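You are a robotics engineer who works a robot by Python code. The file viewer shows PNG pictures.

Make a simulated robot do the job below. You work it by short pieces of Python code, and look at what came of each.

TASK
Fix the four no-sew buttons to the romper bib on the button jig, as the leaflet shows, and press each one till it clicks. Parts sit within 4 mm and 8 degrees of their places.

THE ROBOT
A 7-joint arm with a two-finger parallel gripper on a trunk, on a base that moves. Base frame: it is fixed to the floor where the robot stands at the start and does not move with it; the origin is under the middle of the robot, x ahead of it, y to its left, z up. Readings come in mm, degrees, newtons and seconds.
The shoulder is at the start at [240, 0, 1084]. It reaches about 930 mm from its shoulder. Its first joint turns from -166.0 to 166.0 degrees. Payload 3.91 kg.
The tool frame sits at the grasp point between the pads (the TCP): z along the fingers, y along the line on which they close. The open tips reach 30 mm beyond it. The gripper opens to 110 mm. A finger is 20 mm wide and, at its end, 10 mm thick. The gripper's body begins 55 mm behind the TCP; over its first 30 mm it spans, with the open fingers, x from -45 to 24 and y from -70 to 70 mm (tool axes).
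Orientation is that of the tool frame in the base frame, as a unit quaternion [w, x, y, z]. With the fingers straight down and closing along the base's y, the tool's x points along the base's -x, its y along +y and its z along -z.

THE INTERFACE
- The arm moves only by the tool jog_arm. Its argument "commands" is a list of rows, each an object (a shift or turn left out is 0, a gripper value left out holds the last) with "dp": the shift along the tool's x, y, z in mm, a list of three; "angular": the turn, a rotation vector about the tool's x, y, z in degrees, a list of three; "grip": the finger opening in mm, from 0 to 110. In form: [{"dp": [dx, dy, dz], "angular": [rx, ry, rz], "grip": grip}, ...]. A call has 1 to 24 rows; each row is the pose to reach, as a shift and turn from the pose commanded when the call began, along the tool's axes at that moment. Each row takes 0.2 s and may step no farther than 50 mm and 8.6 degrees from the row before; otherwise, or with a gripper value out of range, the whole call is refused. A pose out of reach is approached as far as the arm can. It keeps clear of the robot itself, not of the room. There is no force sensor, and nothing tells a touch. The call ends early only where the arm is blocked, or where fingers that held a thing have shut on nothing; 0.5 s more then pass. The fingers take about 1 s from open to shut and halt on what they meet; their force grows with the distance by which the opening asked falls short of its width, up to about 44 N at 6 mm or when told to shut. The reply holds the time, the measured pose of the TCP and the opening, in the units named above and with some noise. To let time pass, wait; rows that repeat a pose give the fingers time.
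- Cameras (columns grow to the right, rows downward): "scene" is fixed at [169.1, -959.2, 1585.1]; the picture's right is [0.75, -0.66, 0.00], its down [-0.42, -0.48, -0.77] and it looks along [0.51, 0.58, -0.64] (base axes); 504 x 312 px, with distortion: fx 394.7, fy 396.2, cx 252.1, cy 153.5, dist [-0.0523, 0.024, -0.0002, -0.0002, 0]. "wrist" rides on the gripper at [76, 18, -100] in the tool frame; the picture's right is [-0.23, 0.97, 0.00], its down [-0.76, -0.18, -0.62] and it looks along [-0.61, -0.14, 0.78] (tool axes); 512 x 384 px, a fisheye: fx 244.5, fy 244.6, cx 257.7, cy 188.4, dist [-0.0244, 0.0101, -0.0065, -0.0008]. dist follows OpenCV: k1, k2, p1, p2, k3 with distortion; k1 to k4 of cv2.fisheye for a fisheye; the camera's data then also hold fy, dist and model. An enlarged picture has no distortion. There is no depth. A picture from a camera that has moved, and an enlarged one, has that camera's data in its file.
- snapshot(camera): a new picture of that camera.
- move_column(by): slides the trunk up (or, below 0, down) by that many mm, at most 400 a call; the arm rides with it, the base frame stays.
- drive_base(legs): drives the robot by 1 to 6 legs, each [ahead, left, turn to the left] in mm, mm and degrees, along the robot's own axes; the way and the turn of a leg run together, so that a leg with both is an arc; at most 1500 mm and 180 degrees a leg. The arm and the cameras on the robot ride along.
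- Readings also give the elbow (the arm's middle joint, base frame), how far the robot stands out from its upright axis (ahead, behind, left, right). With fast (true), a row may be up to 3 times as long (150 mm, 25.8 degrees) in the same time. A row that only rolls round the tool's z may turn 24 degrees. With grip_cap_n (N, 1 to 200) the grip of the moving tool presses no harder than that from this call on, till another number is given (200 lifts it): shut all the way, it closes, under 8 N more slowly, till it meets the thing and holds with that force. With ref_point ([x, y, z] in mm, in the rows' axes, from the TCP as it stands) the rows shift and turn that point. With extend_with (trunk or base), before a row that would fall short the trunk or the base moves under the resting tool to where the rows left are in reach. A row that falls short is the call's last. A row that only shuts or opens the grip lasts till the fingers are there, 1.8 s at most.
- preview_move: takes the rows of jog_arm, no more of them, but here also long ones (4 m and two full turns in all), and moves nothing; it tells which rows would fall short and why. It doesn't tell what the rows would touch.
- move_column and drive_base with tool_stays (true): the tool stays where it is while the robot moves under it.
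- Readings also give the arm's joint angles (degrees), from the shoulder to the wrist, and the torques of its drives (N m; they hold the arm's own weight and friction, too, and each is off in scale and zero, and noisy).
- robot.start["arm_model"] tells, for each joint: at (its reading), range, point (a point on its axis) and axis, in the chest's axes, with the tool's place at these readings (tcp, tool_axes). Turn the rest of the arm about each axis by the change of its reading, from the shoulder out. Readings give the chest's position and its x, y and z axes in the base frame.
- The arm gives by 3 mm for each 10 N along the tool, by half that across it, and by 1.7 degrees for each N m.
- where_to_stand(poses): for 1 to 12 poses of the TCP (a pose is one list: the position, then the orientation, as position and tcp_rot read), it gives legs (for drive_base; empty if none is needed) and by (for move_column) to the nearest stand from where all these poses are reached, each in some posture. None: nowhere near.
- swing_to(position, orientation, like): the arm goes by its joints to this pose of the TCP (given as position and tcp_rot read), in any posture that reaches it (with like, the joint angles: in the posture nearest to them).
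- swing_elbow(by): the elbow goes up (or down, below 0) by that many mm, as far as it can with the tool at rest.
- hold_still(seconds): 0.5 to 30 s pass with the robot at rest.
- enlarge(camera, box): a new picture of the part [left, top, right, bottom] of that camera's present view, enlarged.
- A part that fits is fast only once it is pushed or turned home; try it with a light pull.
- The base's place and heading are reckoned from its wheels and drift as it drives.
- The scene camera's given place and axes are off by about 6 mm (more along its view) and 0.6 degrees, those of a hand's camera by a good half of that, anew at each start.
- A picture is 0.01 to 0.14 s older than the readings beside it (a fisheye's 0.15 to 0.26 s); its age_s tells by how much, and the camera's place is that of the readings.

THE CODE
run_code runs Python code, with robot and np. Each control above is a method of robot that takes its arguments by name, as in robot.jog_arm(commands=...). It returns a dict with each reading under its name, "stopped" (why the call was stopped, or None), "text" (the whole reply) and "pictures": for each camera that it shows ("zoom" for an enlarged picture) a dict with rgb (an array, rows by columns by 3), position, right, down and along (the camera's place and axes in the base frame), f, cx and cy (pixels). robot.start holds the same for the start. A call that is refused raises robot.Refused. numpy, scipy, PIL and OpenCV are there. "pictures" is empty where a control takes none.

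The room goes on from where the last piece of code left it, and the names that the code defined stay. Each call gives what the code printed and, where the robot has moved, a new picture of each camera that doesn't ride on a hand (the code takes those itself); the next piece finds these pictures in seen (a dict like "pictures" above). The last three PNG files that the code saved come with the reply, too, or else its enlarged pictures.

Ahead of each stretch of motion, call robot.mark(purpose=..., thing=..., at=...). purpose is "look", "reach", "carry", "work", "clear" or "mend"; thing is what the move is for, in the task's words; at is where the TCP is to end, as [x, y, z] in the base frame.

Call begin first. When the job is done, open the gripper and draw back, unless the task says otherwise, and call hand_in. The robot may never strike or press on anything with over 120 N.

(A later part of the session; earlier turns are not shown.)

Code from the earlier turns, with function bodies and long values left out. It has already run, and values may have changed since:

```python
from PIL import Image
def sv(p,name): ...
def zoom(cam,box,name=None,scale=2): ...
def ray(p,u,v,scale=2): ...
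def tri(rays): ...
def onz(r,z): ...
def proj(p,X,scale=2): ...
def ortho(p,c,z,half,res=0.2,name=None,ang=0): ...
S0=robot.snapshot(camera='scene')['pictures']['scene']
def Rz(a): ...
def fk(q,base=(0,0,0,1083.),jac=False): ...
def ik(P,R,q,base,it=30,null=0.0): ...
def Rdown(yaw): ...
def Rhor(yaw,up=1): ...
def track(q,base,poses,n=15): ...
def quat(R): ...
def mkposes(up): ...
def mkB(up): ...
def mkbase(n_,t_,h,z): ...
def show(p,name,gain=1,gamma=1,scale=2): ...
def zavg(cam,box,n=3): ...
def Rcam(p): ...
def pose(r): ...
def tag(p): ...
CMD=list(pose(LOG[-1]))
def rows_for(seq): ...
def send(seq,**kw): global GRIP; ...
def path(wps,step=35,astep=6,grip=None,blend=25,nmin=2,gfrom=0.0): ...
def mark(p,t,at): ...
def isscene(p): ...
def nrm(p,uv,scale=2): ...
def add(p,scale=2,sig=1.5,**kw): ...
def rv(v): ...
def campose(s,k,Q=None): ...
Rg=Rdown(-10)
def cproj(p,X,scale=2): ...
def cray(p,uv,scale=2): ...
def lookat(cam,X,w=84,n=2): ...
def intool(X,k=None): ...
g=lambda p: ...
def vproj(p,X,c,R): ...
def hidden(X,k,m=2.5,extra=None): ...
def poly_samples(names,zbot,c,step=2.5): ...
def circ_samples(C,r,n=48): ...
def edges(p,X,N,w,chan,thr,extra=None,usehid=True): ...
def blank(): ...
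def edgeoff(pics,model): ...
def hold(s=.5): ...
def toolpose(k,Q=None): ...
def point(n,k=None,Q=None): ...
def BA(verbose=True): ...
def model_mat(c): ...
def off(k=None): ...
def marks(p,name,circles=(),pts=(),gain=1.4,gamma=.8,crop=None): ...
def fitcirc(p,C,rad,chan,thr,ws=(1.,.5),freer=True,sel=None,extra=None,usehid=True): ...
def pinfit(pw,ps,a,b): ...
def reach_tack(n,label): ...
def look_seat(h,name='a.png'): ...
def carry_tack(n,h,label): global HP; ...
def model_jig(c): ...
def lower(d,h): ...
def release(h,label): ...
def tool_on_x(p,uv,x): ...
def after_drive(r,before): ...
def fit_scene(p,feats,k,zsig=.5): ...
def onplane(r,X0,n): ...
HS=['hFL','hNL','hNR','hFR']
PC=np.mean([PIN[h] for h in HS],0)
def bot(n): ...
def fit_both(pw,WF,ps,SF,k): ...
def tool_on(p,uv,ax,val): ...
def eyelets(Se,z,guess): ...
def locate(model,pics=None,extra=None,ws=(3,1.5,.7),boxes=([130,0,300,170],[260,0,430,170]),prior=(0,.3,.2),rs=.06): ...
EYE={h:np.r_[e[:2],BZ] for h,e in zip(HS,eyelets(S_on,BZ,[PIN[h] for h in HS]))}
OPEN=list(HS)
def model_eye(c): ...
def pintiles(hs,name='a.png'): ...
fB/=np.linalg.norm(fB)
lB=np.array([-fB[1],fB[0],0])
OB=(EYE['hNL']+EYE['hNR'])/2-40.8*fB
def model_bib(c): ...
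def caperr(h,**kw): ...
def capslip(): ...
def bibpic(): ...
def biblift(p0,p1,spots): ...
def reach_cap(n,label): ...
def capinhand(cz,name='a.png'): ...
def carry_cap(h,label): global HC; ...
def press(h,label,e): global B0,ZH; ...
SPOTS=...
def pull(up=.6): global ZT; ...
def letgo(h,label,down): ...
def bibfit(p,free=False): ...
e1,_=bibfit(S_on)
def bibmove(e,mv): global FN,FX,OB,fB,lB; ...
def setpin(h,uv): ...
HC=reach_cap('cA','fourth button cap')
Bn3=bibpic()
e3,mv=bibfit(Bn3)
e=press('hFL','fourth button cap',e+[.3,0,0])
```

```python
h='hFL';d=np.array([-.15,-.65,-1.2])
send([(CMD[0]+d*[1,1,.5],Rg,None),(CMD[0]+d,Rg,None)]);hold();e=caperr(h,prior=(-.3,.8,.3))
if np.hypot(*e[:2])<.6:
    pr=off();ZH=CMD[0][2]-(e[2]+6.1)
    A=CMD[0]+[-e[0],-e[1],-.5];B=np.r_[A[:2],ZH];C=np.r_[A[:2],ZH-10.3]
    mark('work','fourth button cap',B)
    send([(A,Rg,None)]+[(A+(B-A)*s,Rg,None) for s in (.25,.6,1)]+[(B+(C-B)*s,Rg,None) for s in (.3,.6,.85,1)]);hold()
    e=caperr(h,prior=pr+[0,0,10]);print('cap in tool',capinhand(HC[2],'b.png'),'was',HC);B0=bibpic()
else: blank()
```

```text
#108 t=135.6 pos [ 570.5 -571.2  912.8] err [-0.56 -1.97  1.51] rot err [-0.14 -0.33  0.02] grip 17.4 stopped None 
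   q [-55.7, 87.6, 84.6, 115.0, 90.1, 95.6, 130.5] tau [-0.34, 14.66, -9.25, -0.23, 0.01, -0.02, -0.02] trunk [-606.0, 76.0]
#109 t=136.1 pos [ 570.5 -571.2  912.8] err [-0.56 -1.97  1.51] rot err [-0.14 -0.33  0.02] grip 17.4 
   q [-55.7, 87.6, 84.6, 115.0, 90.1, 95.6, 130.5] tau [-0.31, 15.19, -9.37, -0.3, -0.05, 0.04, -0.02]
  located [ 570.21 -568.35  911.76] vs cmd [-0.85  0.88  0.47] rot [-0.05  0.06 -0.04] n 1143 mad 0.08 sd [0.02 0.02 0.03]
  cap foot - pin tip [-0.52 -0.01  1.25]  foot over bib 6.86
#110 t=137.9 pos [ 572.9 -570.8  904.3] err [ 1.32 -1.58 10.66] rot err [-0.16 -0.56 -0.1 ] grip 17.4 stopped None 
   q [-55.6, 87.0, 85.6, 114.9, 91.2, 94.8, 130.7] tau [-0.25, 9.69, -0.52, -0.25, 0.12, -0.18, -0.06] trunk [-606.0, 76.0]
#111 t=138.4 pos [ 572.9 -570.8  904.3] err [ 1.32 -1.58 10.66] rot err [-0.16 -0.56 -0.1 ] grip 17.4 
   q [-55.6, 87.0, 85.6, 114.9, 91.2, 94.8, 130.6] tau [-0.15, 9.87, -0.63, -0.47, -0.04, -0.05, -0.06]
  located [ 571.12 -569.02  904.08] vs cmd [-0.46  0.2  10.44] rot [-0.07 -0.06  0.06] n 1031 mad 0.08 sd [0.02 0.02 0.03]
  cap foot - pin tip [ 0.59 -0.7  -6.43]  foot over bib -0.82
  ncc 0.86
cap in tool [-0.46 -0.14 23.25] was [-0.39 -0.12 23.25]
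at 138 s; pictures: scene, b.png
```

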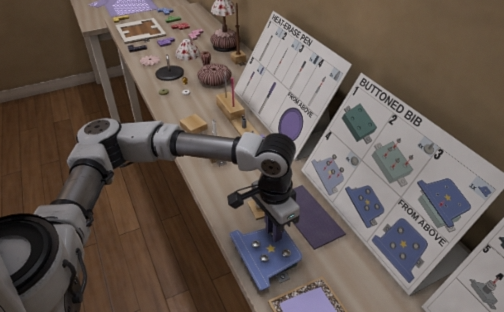

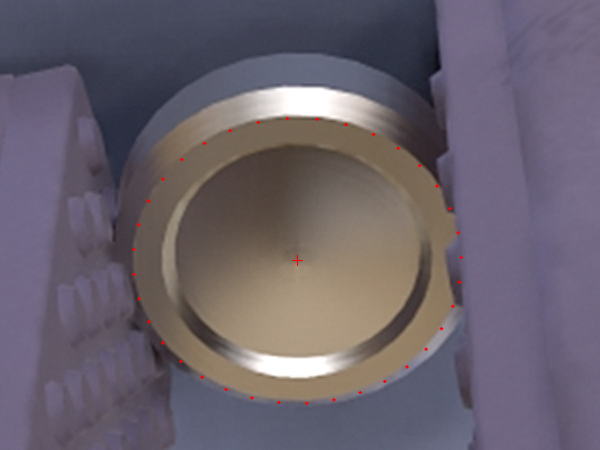

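```python
SPOTS['star']=OB+65*fB;SPOTS['sL']=OB+55*fB+57*lB
pull(.7);print('against the free state:');biblift(Bn3,bibpic(),SPOTS);e=caperr('hFL',prior=(-.4,.3,0))
```

```text
#112 t=139.7 pos [ 572.2 -571.2  905.6] err [ 0.62 -1.98  0.82] rot err [-0.14 -0.33  0.02] grip 17.4 stopped None 
   q [-55.6, 87.3, 85.4, 114.9, 90.6, 95.0, 130.6] tau [-0.06, 15.57, -9.46, -0.36, -0.15, 0.12, -0.04] trunk [-606.0, 76.0]
#113 t=140.2 pos [ 572.2 -571.2  905.7] err [ 0.62 -1.98  0.92] rot err [-0.14 -0.33  0.02] grip 17.4 
   q [-55.6, 87.3, 85.4, 114.9, 90.6, 95.0, 130.6] tau [-0.29, 15.13, -9.43, -0.29, -0.02, 0.04, -0.02]
  bib rise mm (and side px, ncc): {'cFR': (1.19, 0.1, 0.99), 'cNR': (-0.15, -0.0, 0.99), 'cNL': (0.15, -0.0, 1.0), 'wR': (0.15, -0.0, 0.99), 'wL': (0.32, -0.1, 0.98), 'star': (0.61, 0.0, 1.0), 'sL': (0.79, 0.1, 0.98)}
against the free state:
  bib rise mm (and side px, ncc): {'cFR': (1.02, 0.1, 0.99), 'cNR': (-0.27, -0.0, 0.99), 'cNL': (0.09, 0.0, 0.99), 'wR': (0.03, 0.0, 1.0), 'wL': (0.2, -0.0, 0.98), 'star': (0.37, -0.2, 0.98), 'sL': (-0.86, -5.5, 0.98)}
  located [ 571.6  -569.09  904.65] vs cmd [ 0.02  0.13 -0.13] rot [-0.01  0.52  0.  ] n 1046 mad 0.09 sd [0.02 0.02 0.03]
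  cap foot - pin tip [ 0.61 -0.72 -5.87]  foot over bib -0.26
at 140 s; pictures: scene, a.png
```

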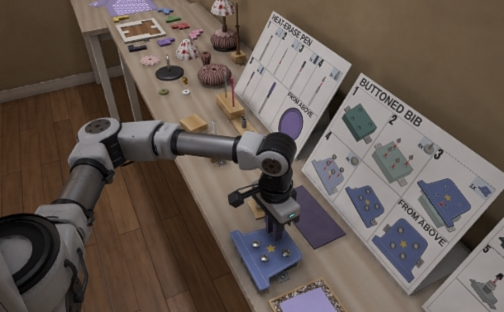

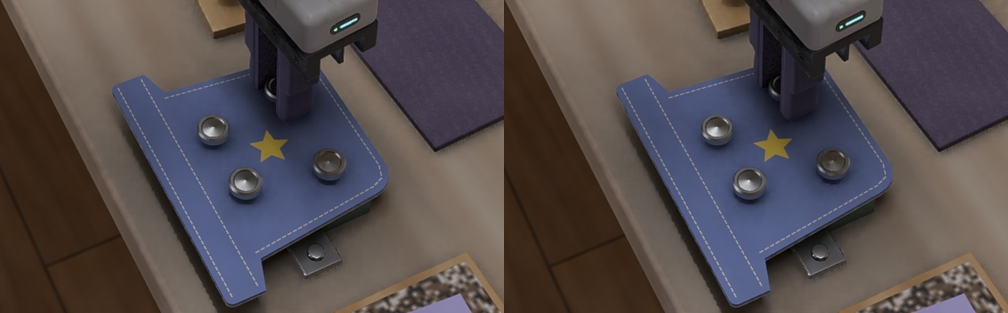

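```python
letgo('hFL','fourth button cap',0.9)
T=np.array([535,-555,1010.]);mark('clear','romper bib with its buttons',T)
send(path([(CMD[0]+[0,0,45],Rg),(T,Rg)],step=28,grip=60,gfrom=.25));hold()
Bf=bibpic();e4,mv=bibfit(Bf);bibmove(e4-e1,mv)
locate(model_bib,boxes=([130,30,300,200],),ws=(2,1,.6),prior=(-.5,.2,.2))
Wf=lookat('wrist',PC,w=150,n=3);marks(Wf,'a.png',[],[(np.r_[point(h)[:2],881.3],(255,0,0)) for h in HS],gain=1.2)
Sf=lookat('scene',PC,w=90,n=3);marks(Sf,'b.png',[],[(np.r_[point(h)[:2],881.3],(255,0,0)) for h in HS],gain=1.3)
print([(h,(EYE[h]-point(h))[:2]) for h in HS])
S1=robot.snapshot(camera='scene')['pictures']['scene']
Image.fromarray(np.hstack([S0['rgb'],np.clip(abs(S1['rgb'].astype(int)-S0['rgb'])*4,0,255).astype('u1')])).save('c.png')
```

```text
#114 t=140.9 pos [ 572.9 -571.3  904.6] err [ 1.32 -2.08  0.72] rot err [-0.14 -0.33  0.02] grip 27.6 stopped None 
   q [-55.6, 87.2, 85.5, 114.9, 90.8, 94.9, 130.6] tau [-0.4, 14.88, -9.22, -0.17, -0.05, 0.04, -0.02] trunk [-606.0, 76.0]
#115 t=142.7 pos [ 534.3 -556.6 1009.8] err [-0.7 -1.6 -0.2] rot err [-0.14 -0.33 -0.21] grip 59.8 stopped None 
   q [-61.0, 99.2, 75.6, 118.8, 75.1, 97.6, 129.7] tau [-0.37, 13.87, -8.91, -2.2, -0.1, 0.12, -0.06] trunk [-606.0, 76.0]
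#116 t=143.2 pos [ 534.5 -556.6 1009.5] err [-0.5 -1.6 -0.5] rot err [-0.02 -0.23  0.02] grip 59.8 
   q [-61.0, 99.2, 75.7, 118.8, 75.1, 97.6, 129.7] tau [-0.23, 13.71, -8.75, -2.33, -0.05, 0.04, -0.03]
bib shift [ 0.01 -0.07 -0.06] n 981 mad px 0.33
  located [ 534.13 -554.63 1010.24] vs cmd [-0.87  0.37  0.24] rot [-0.04  0.   -0.05] n 986 mad 0.17 sd [0.11 0.11 0.07]
[('hFL', array([0.31, 0.23])), ('hNL', array([0.31, 0.7 ])), ('hNR', array([-0.07,  0.69])), ('hFR', array([-0.25,  0.29]))]
at 143 s; pictures: scene, a.png, b.png, c.png
```

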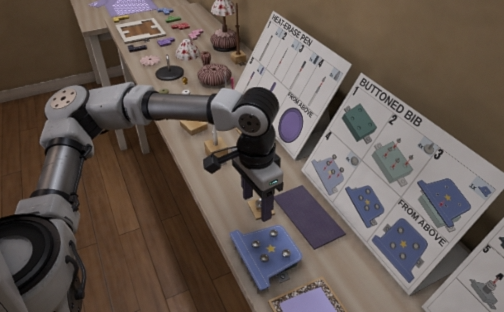

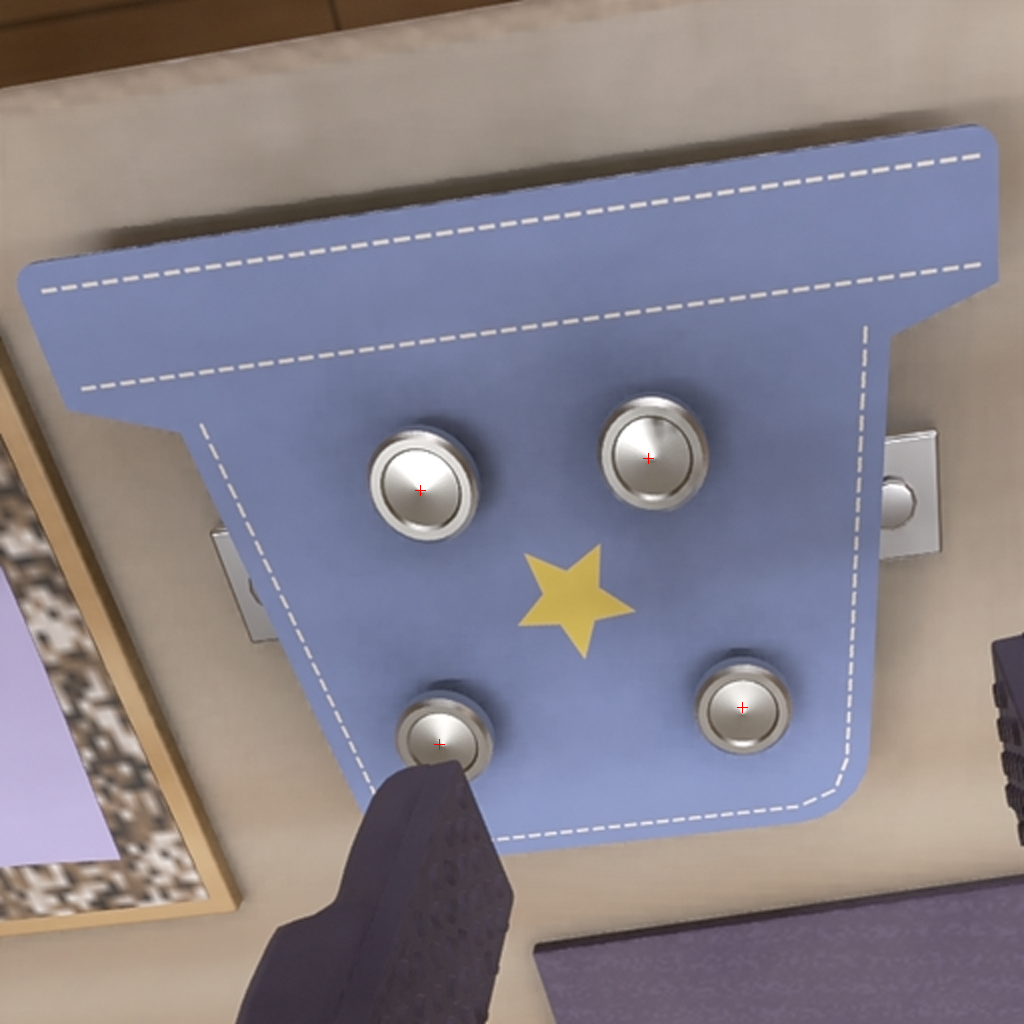

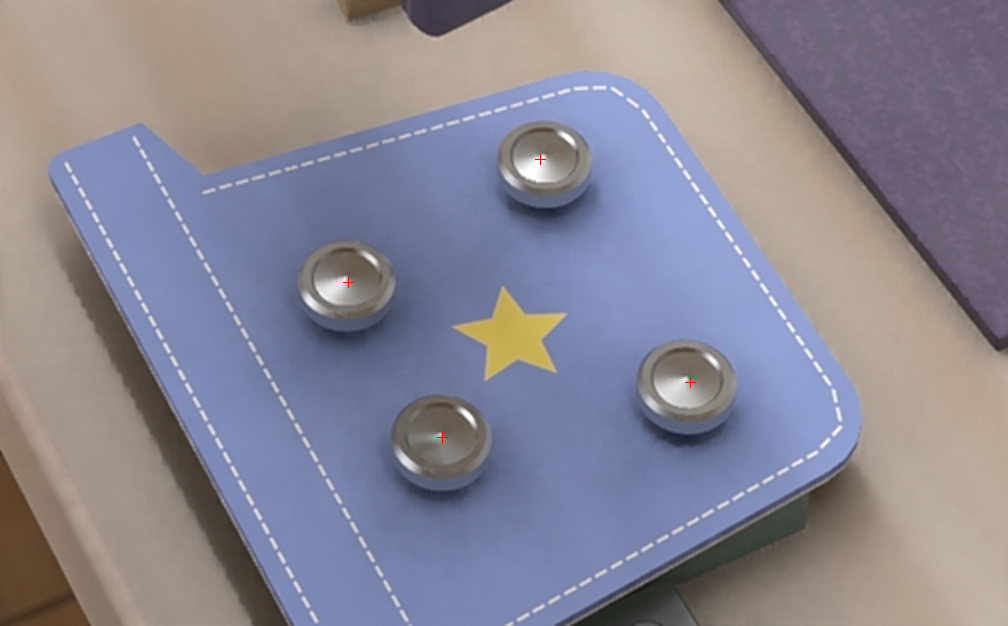

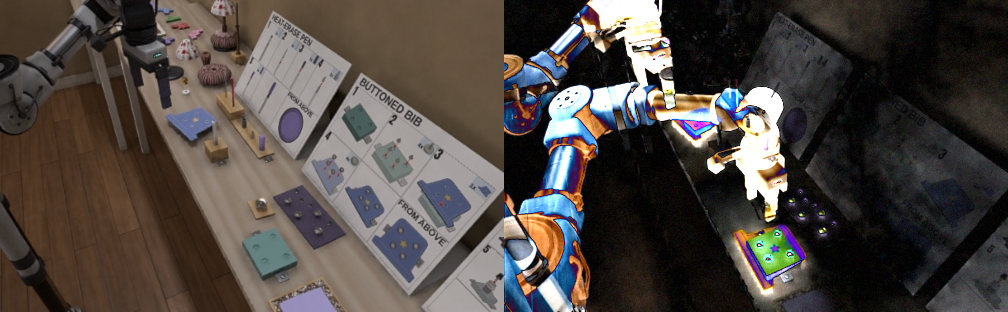

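Request:
hand_in()

```text
Handed in.
```

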